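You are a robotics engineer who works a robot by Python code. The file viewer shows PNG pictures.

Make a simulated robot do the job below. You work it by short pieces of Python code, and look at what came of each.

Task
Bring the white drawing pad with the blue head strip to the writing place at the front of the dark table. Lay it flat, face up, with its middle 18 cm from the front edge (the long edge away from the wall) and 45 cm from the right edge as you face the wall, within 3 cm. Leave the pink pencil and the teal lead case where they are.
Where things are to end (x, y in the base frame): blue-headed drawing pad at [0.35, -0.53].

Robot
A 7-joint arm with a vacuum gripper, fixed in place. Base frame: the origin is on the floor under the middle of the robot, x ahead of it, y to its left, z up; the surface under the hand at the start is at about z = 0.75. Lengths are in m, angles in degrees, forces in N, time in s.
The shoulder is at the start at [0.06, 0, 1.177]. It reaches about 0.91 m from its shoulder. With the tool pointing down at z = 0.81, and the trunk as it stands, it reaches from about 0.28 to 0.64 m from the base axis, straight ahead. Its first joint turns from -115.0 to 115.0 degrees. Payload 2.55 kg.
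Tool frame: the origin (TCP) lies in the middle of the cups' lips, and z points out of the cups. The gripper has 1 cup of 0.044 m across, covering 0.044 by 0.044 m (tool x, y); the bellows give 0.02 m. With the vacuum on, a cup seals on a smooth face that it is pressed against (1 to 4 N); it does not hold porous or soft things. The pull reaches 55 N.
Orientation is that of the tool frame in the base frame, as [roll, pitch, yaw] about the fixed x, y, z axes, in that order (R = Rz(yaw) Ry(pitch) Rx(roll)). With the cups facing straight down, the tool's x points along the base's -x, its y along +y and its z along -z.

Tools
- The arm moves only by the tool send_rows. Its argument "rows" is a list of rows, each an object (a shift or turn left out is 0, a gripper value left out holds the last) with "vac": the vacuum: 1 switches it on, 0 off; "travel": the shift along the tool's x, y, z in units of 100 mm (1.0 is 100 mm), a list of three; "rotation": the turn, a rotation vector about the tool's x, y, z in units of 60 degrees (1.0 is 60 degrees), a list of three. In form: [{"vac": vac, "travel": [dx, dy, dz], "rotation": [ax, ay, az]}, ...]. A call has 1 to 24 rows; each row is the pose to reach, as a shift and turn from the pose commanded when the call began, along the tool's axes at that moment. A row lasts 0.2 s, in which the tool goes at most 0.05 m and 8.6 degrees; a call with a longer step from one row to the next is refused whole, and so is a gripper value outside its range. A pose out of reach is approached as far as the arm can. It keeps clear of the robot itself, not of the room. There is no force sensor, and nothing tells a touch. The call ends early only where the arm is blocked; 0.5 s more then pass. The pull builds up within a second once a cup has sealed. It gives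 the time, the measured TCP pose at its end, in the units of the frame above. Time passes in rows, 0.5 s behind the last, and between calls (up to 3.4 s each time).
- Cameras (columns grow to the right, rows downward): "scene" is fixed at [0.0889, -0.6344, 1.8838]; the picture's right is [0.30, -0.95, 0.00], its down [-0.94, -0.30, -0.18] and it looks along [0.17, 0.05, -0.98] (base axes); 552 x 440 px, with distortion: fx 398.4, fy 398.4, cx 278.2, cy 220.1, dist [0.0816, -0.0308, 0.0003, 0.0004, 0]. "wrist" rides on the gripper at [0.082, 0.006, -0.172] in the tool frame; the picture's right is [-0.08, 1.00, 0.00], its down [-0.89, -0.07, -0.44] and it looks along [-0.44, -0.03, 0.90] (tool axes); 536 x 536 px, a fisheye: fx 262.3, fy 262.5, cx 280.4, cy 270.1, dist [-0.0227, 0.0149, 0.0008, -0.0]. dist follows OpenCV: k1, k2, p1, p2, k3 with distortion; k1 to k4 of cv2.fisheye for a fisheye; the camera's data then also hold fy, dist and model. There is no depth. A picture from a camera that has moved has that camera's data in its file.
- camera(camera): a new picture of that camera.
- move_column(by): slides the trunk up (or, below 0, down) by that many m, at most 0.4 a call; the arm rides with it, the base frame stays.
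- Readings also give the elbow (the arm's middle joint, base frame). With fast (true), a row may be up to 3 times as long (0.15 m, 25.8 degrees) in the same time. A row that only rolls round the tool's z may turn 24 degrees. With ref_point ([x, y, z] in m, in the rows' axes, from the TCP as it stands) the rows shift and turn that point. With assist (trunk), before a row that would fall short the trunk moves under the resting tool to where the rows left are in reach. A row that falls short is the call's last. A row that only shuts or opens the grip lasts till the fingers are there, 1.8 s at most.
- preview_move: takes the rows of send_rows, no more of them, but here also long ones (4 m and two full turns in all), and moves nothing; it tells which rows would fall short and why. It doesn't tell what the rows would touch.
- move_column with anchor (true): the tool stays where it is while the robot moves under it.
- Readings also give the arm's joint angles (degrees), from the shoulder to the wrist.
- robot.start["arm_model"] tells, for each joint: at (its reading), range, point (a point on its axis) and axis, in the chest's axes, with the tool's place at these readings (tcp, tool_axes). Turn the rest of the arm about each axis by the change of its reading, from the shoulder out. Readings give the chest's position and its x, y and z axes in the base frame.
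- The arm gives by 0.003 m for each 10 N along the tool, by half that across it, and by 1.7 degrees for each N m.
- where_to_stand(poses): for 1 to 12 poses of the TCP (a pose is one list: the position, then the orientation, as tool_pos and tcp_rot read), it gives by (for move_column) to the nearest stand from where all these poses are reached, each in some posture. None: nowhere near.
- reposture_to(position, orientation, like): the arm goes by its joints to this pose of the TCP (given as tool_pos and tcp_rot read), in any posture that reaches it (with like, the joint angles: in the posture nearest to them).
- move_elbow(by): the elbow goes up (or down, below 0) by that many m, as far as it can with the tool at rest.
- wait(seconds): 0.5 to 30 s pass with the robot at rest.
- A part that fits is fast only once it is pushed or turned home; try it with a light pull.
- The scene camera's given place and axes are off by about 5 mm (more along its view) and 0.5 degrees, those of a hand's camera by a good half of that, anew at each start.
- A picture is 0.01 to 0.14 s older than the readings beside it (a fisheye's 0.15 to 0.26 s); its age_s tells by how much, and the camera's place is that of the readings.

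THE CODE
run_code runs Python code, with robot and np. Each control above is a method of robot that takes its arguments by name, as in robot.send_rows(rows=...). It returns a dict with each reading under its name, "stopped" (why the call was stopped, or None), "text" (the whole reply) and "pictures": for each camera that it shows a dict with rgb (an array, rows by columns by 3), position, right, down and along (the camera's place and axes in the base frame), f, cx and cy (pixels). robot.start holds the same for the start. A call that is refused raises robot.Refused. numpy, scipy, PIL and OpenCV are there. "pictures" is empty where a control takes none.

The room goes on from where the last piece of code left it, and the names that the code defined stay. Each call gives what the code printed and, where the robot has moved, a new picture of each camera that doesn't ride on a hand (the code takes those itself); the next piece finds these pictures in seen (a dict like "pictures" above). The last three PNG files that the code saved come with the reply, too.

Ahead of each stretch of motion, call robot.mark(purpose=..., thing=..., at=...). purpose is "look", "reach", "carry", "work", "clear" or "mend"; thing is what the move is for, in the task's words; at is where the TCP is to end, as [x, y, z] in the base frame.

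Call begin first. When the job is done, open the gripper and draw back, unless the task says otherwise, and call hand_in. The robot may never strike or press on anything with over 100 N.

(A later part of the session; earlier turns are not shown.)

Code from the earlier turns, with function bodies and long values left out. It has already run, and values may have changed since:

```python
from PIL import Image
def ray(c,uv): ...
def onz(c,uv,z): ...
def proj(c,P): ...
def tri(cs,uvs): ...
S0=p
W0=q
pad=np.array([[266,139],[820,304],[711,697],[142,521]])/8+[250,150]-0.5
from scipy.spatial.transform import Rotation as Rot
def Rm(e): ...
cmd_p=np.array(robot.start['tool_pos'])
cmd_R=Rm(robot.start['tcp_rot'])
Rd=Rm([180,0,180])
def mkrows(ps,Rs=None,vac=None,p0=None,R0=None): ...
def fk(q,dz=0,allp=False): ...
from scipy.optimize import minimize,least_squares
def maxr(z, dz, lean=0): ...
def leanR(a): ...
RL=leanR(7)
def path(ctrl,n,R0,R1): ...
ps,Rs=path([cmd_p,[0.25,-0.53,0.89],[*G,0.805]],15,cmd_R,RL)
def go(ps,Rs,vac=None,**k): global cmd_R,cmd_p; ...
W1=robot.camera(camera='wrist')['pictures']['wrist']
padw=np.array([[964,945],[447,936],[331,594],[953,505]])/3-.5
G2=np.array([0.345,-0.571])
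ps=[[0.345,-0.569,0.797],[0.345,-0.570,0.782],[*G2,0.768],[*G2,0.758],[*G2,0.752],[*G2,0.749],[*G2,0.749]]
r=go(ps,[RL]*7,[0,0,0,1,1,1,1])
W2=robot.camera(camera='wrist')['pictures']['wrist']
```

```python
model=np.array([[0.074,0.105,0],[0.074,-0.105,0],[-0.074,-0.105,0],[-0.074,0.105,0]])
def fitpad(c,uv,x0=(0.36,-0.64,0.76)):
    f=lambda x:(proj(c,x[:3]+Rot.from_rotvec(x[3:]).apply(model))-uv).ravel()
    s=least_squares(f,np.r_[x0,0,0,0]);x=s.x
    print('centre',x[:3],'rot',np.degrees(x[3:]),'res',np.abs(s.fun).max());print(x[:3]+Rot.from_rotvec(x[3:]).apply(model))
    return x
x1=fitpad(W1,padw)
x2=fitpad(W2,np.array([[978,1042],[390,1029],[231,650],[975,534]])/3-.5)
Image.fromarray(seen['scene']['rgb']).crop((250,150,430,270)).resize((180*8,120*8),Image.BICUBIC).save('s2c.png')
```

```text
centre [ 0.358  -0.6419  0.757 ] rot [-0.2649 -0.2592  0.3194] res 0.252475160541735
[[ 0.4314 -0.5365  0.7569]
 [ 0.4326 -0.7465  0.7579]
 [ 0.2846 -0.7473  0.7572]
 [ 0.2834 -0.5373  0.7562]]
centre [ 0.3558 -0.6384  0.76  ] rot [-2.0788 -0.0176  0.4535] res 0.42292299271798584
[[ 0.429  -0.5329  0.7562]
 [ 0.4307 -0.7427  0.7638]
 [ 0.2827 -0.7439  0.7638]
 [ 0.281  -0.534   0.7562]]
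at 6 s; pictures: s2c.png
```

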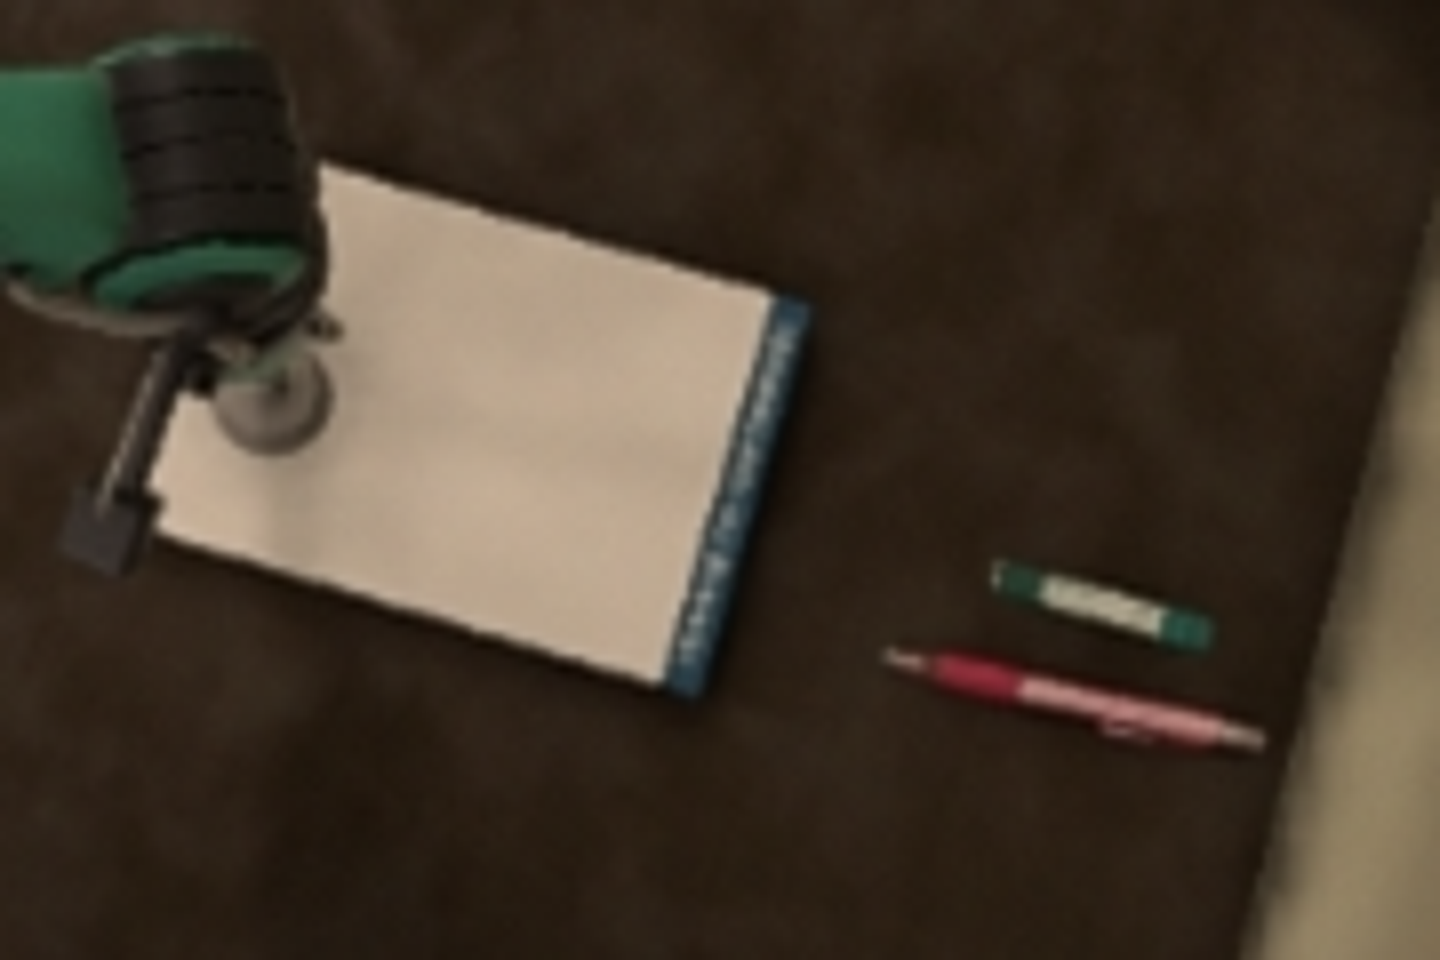

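```python
T=np.array([0.338,-0.460])
robot.mark(purpose='carry',thing='white drawing pad with the blue head strip',at=[0.338,-0.460,0.758])
ps,Rs=path([cmd_p,[0.345,-0.571,0.815],[0.338,-0.48,0.815],[*T,0.785]],10,RL,leanR(1.5))
print(np.array(ps))
pv=robot.preview_move(rows=mkrows(ps,Rs))['text'];print(pv)
if 'every row' in pv:
    r=go(ps,Rs,1)
    W3=robot.camera(camera='wrist')['pictures']['wrist']
    Image.fromarray(W3['rgb']).resize((1608,1608),Image.BICUBIC).save('w3.png')
```

```text
[[ 0.345  -0.5709  0.7531]
 [ 0.3449 -0.5692  0.7643]
 [ 0.3444 -0.5625  0.7794]
 [ 0.3433 -0.5482  0.7934]
 [ 0.3419 -0.5282  0.8019]
 [ 0.3404 -0.5065  0.8043]
 [ 0.3391 -0.4866  0.8015]
 [ 0.3383 -0.4713  0.7953]
 [ 0.338  -0.4626  0.7883]
 [ 0.338  -0.46    0.785 ]]
every row is in reach
time_s: 8.2
tool_pos: [0.3383, -0.4577, 0.7875]
tcp_rot: [-178.7, 0.6, -179.9]
joint angles: [58.7, 58.1, 15.2, 64.9, -0.2, 40.4, -58.7]
elbow: [0.217, -0.2511, 1.2679]
joints allow a turn about the tool's z of: [230.0, -110.0]
trunk travel left (down, up): [-0.729, 0.261]
chest position: [-0.0028, 0.0021, 1.1761]
chest axes: [[1.0, 0.0, 0.0017], [0.0, 1.0, -0.0021], [-0.0017, 0.0021, 1.0]] None
cmd [ 0.338 -0.46   0.785] [-178.6592    0.6726 -179.9921]
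at 8 s; pictures: scene, w3.png
```

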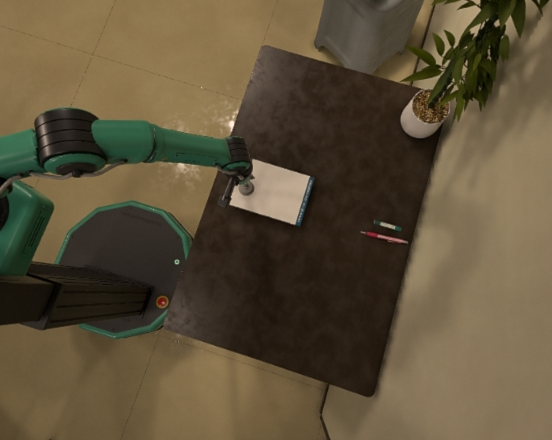

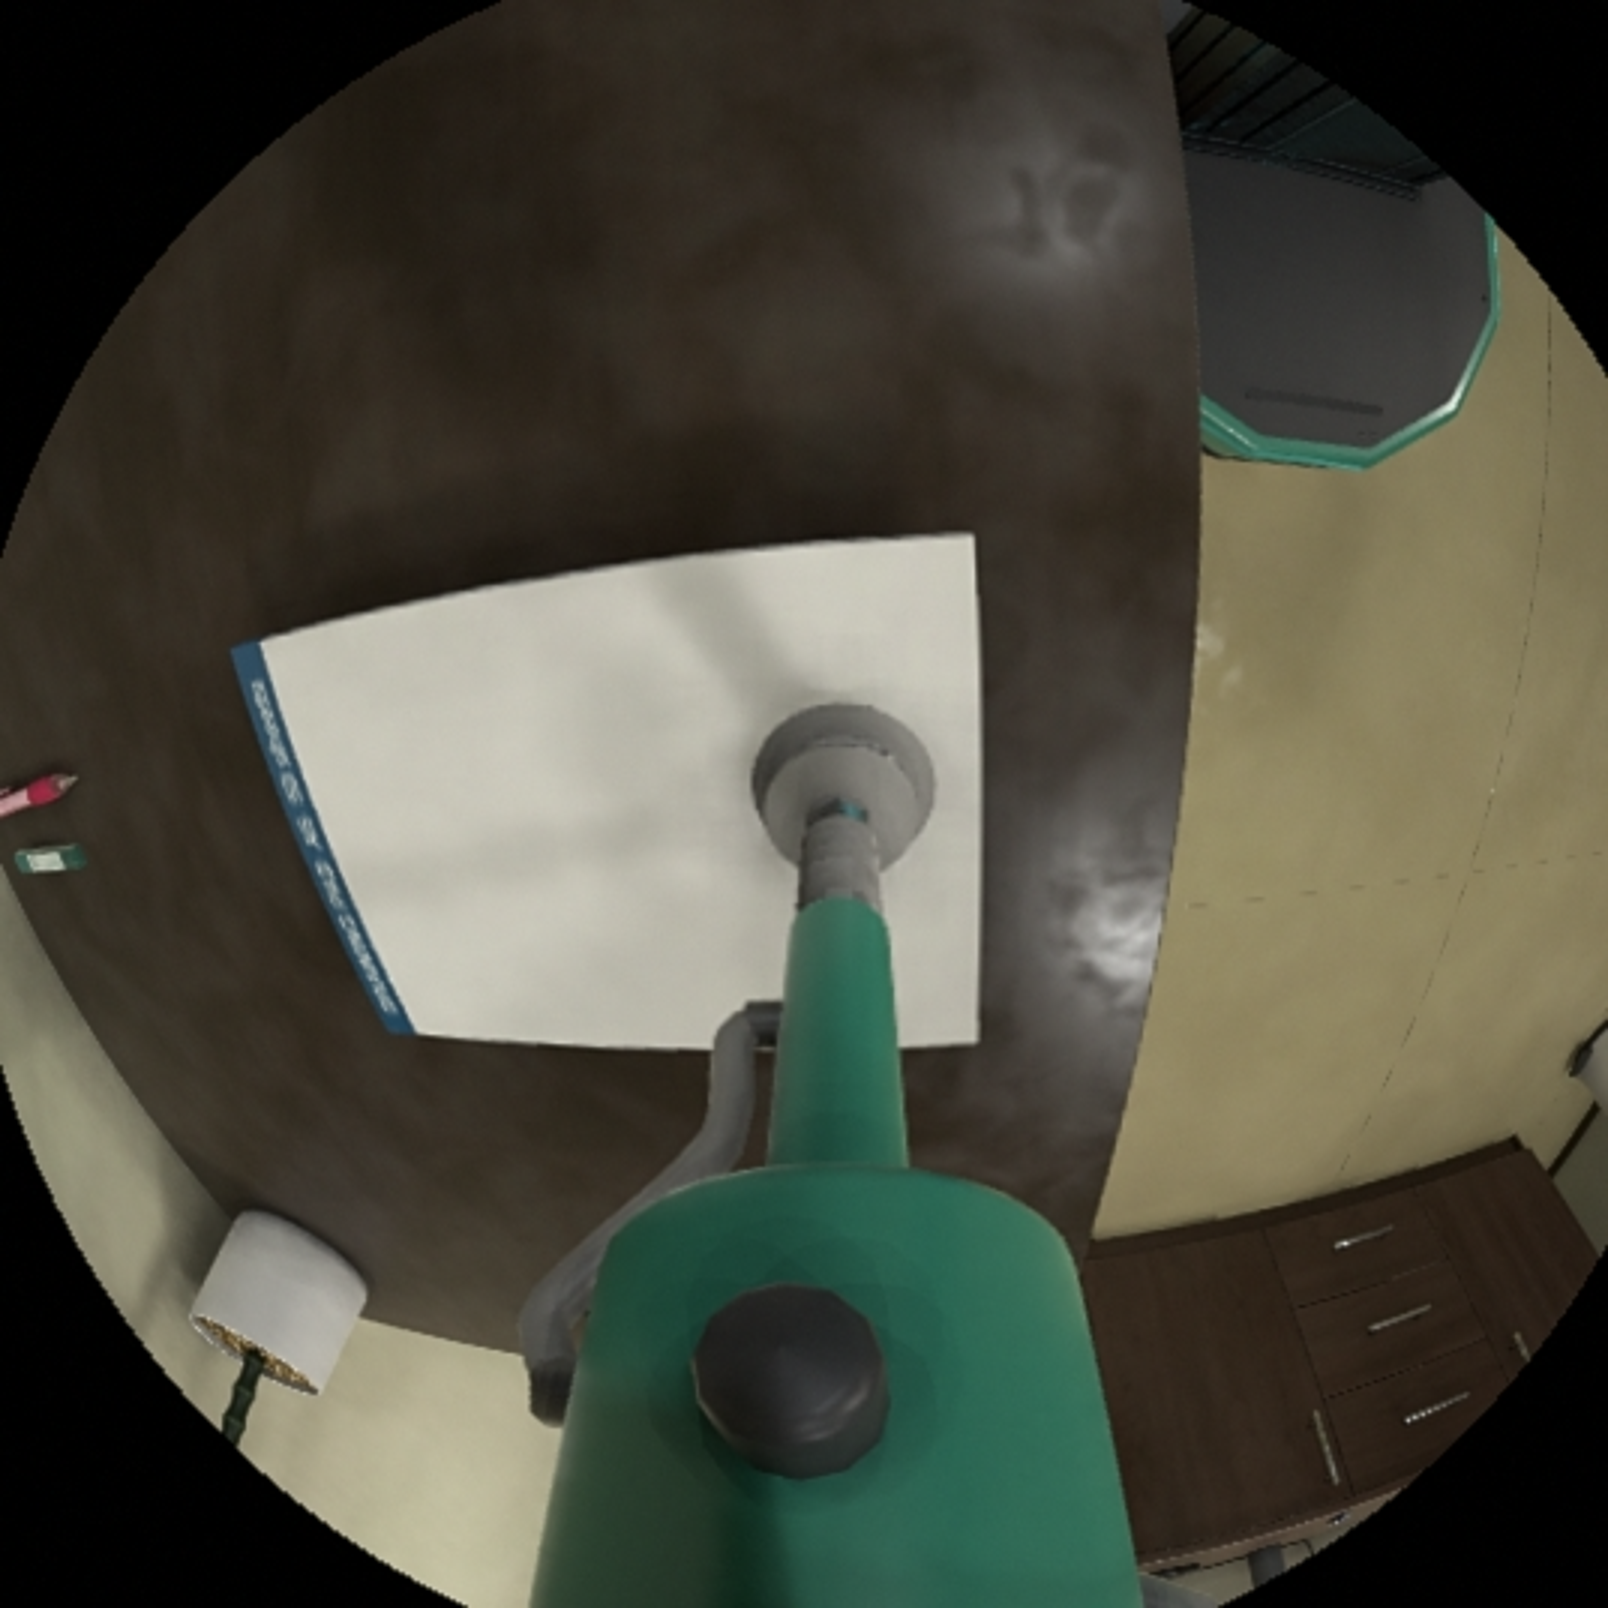

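```python
x3=fitpad(W3,np.array([[978,1043],[389,1032],[231,650],[974,533]])/3-.5,(0.35,-0.53,0.78))
Rt=Rm(r['tcp_rot']);pt_=np.array(r['tool_pos']);Rp=Rot.from_rotvec(x3[3:]).as_matrix()
Rgoal=Rot.from_rotvec(x1[3:]).as_matrix()   # how the pad read when it lay flat
D=Rgoal@Rp.T
Rset=D@cmd_R
pset=np.array([0.35,-0.53,0.757])+D@(pt_-x3[:3])
print(pset,Rot.from_matrix(Rset).as_euler('xyz',degrees=True))
print('front edge',onz(W3,np.array([[1190,200],[1200,500],[1170,880],[1110,1180]])/3-.5,0.75))
```

```text
centre [ 0.3503 -0.5282  0.7824] rot [1.8686 1.3897 0.8432] res 0.31578691052345675
[[ 0.4228 -0.4222  0.784 ]
 [ 0.4258 -0.6321  0.7771]
 [ 0.2778 -0.6343  0.7807]
 [ 0.2748 -0.4244  0.7876]]
[ 0.3386 -0.4592  0.7592] [-176.5375    2.3373  179.5386]
front edge [[ 0.1835 -0.3544  0.75  ]
 [ 0.2698 -0.3552  0.75  ]
 [ 0.3907 -0.3543  0.75  ]
 [ 0.5546 -0.3519  0.75  ]]
at 8 s; pictures: none, as the robot has not moved
```

```python
robot.mark(purpose='carry',thing='white drawing pad with the blue head strip',at=[0.338,-0.461,0.757])
ps,Rs=path([cmd_p,[0.338,-0.461,0.7565]],6,cmd_R,Rset)
r=go(ps,Rs,1)
W4=robot.camera(camera='wrist')['pictures']['wrist']
Image.fromarray(W4['rgb']).resize((1608,1608),Image.BICUBIC).save('w4.png')
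x4=fitpad(W4,np.array([[978,1043],[389,1032],[231,650],[974,533]])/3-.5,(0.35,-0.53,0.76))
```

```text
time_s: 10.4
tool_pos: [0.3377, -0.4599, 0.7563]
tcp_rot: [-176.8, 2.2, 179.8]
joint angles: [58.8, 60.6, 16.7, 64.3, 0.2, 34.6, -58.7]
elbow: [0.2133, -0.2558, 1.2506]
joints allow a turn about the tool's z of: [230.0, -110.0]
trunk travel left (down, up): [-0.729, 0.261]
chest position: [-0.0029, 0.0037, 1.1769]
chest axes: [[1.0, 0.0, 0.0024], [0.0, 1.0, -0.0028], [-0.0024, 0.0028, 1.0]] None
cmd [ 0.338  -0.461   0.7565] [-176.5375    2.3373  179.5386]
centre [ 0.3506 -0.5297  0.7564] rot [-0.1232 -0.2504  0.2786] res 0.32202940796287294
[[ 0.4241 -0.4243  0.7565]
 [ 0.4251 -0.6343  0.757 ]
 [ 0.2771 -0.635   0.7563]
 [ 0.2761 -0.4251  0.7559]]
at 10 s; pictures: scene, w4.png
```

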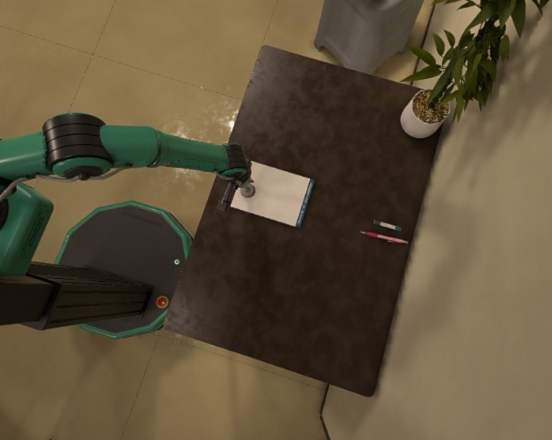

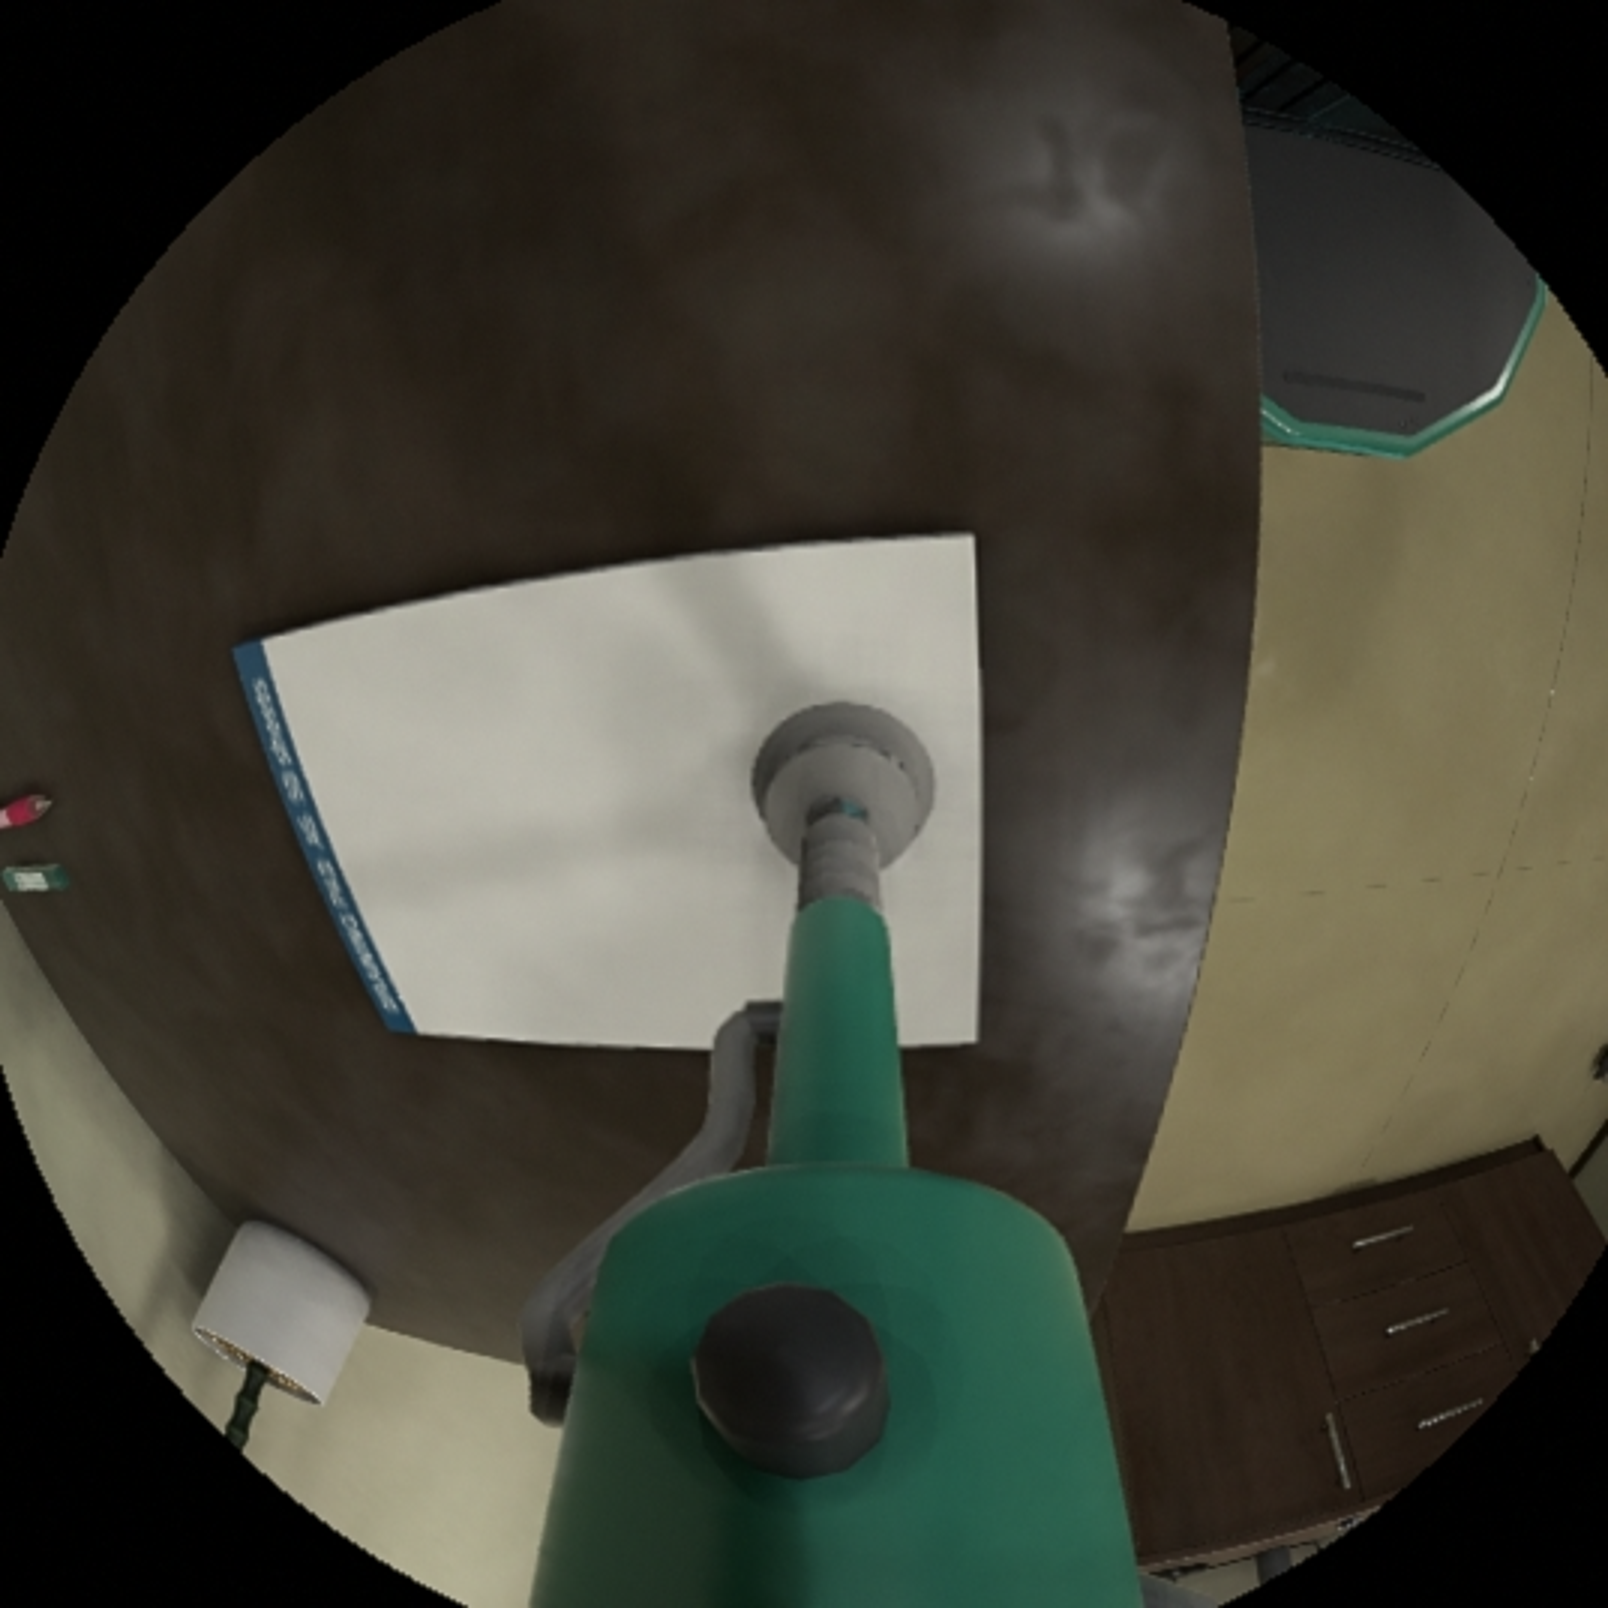

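```python
robot.mark(purpose='clear',thing='white drawing pad with the blue head strip',at=[0.30,-0.40,0.89])
ps,Rs=path([cmd_p,[0.338,-0.461,0.85],[0.30,-0.40,0.89]],8,cmd_R,Rd)
ps=[cmd_p]*4+ps;Rs=[cmd_R]*4+Rs
pv=robot.preview_move(rows=mkrows(ps,Rs))['text'];print(pv)
if 'every row' in pv:
    r=go(ps,Rs,0)
    W5=robot.camera(camera='wrist')['pictures']['wrist']
    Image.fromarray(W5['rgb']).resize((1608,1608),Image.BICUBIC).save('w5.png')
    S5=robot.camera(camera='scene')['pictures']['scene']
    Image.fromarray(S5['rgb']).crop((200,130,430,270)).resize((230*7,140*7),Image.BICUBIC).save('s5c.png')
```

```text
every row is in reach
time_s: 14.2
tool_pos: [0.3019, -0.3983, 0.8905]
tcp_rot: [-179.9, 0.1, -179.8]
joint angles: [58.8, 32.5, 19.3, 87.1, 0.0, 40.9, -58.9]
elbow: [0.1815, -0.1962, 1.3782]
joints allow a turn about the tool's z of: [230.0, -110.0]
trunk travel left (down, up): [-0.729, 0.261]
chest position: [0.0004, 0.0004, 1.1775]
chest axes: [[1.0, 0.0, -0.0002], [0.0, 1.0, 0.0005], [0.0002, -0.0005, 1.0]] None
cmd [ 0.3  -0.4   0.89] [180.   0. 180.]
at 14 s; pictures: scene, w5.png, s5c.png
```

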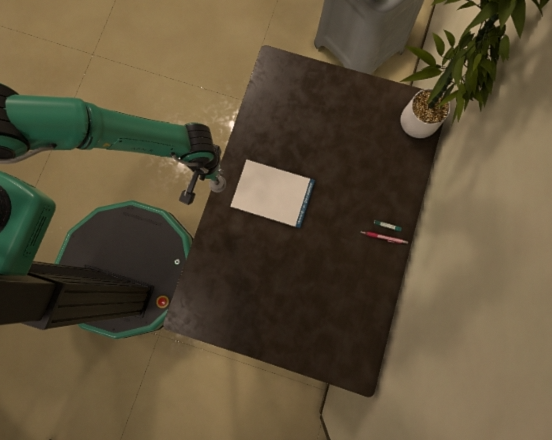

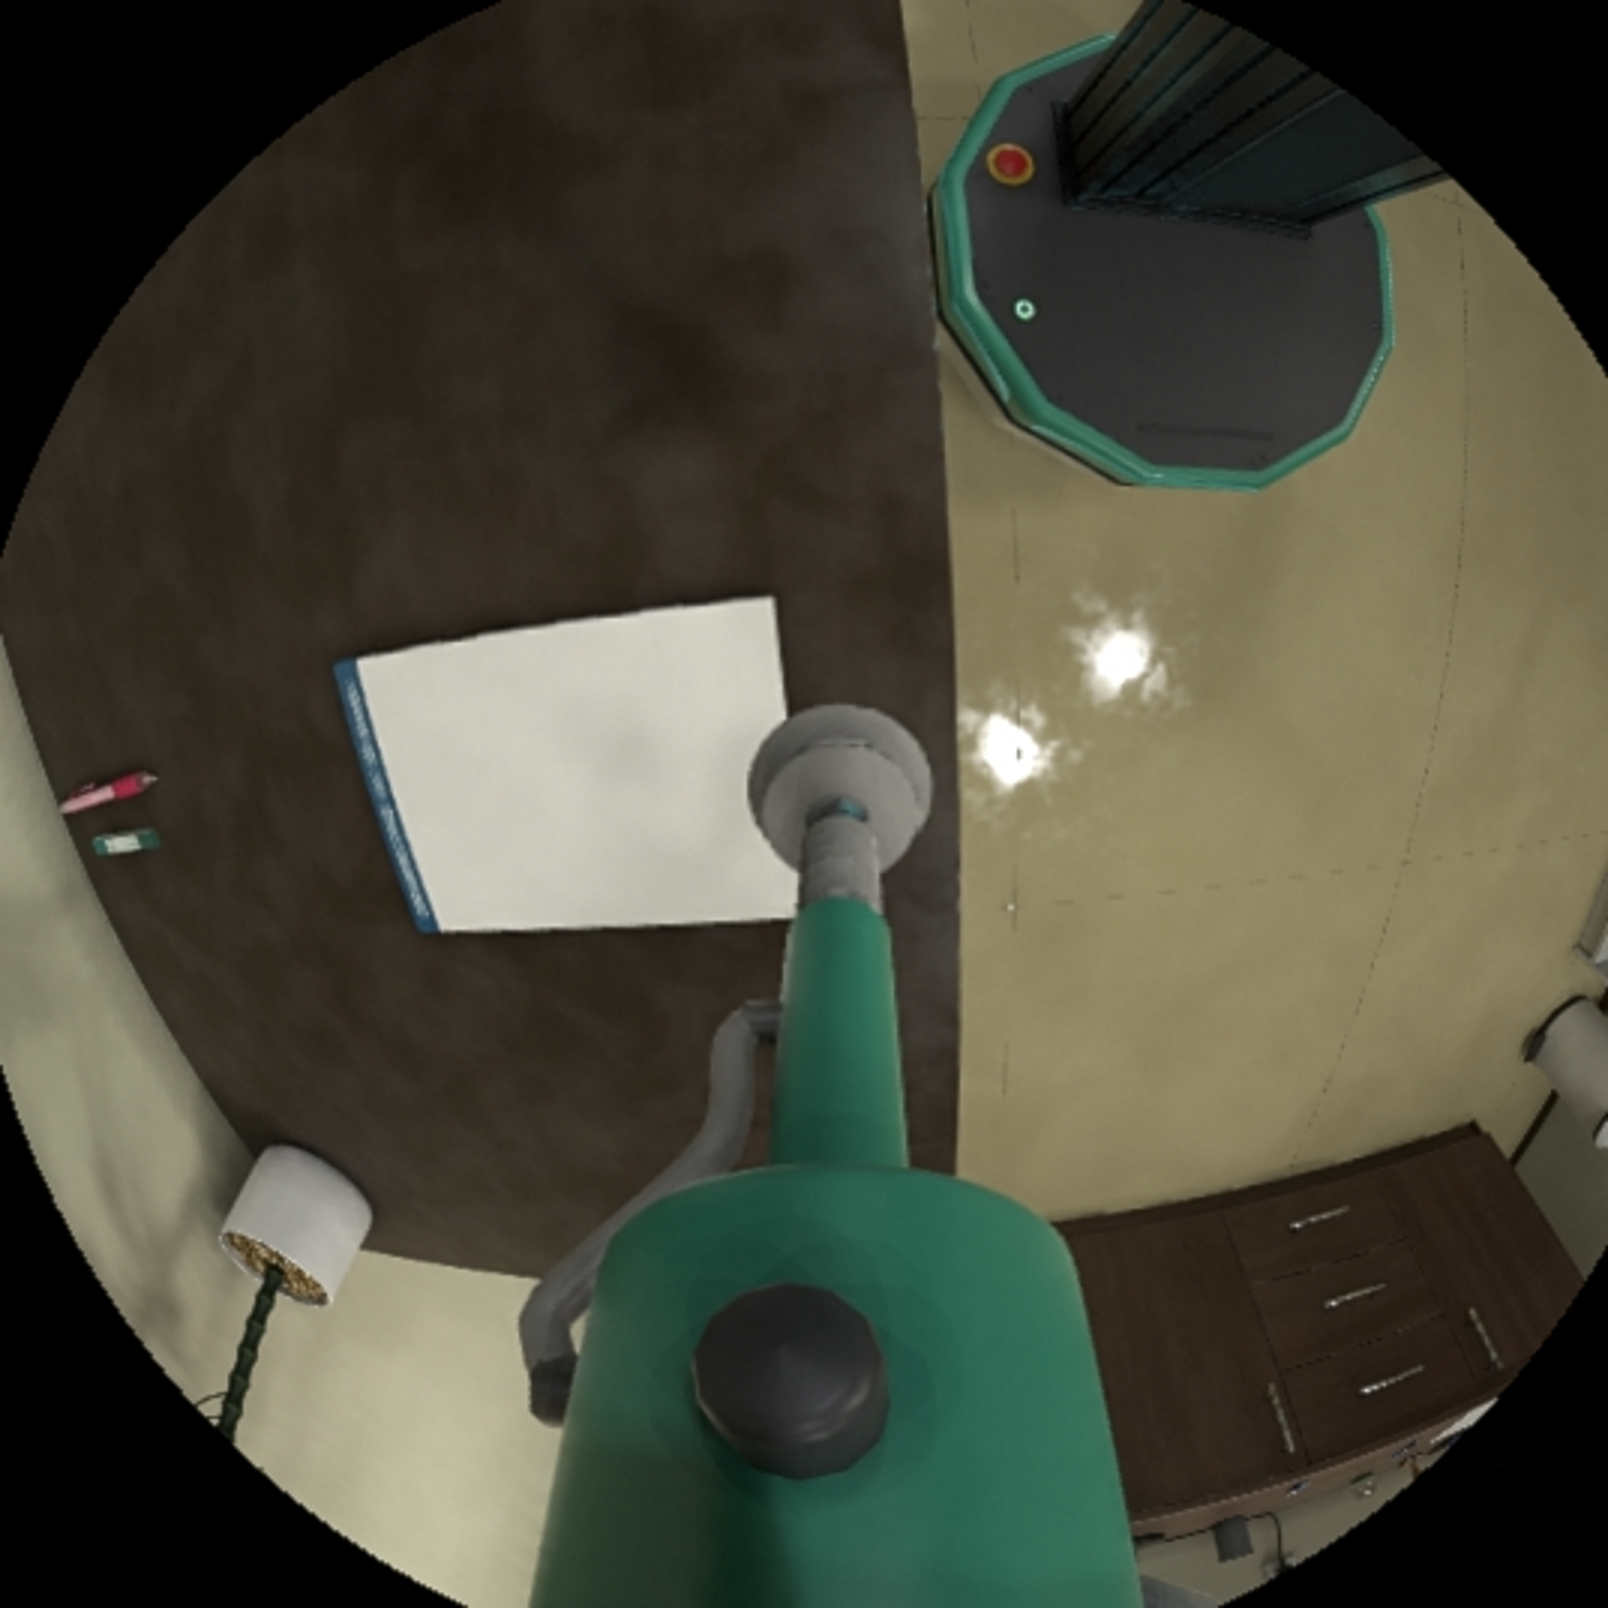

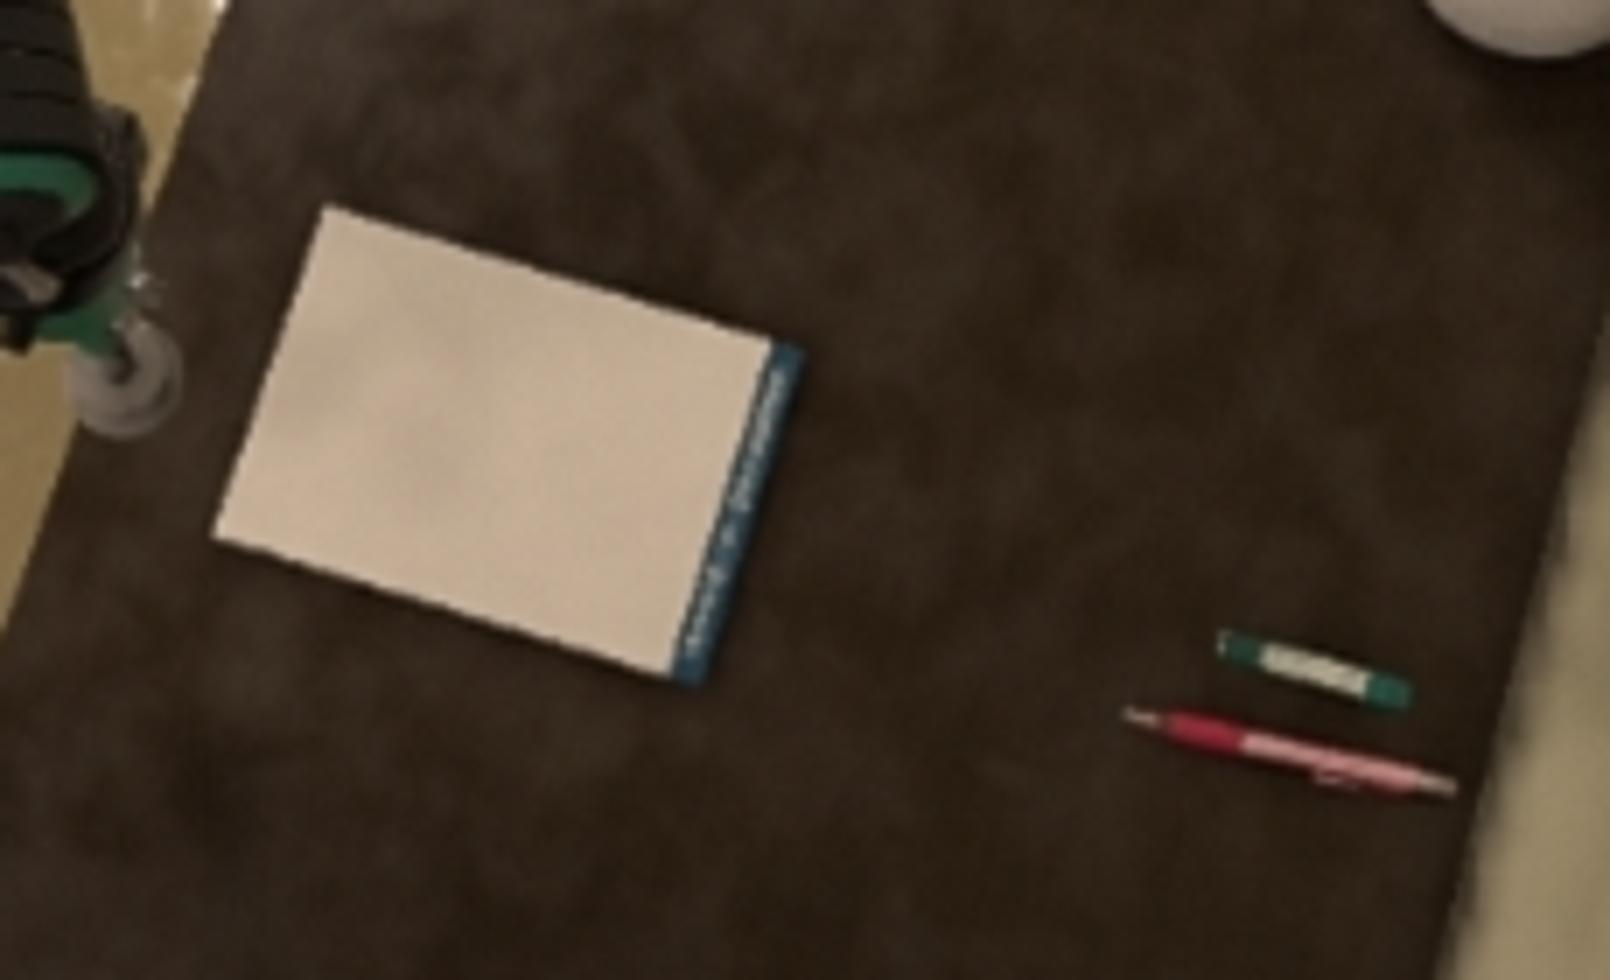

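```python
P=onz(S5,np.array([[325,205],[806,349],[702,688],[212,537]])/7+[200,130]-.5,0.757);print(P,P.mean(0))
Q=onz(W5,np.array([[421,933],[773,597]])/3-.5,0.757);print(Q,Q.mean(0))
print('pencil tip px',np.array([883,655])/8+[250,150],np.array([1122,713])/7+[200,130])
print('case end px',np.array([992,575])/8+[250,150],np.array([1218,643])/7+[200,130])
```

```text
[[ 0.4294 -0.4254  0.757 ]
 [ 0.4311 -0.6366  0.757 ]
 [ 0.2809 -0.6378  0.757 ]
 [ 0.2795 -0.4265  0.757 ]] [ 0.3552 -0.5316  0.757 ]
[[ 0.4239 -0.6335  0.757 ]
 [ 0.2743 -0.4241  0.757 ]] [ 0.3491 -0.5288  0.757 ]
pencil tip px [360.375 231.875] [360.2857 231.8571]
case end px [374.    221.875] [374.     221.8571]
at 14 s; pictures: none, as the robot has not moved
```

Request:
hand_in()

```text
Handed in.
```

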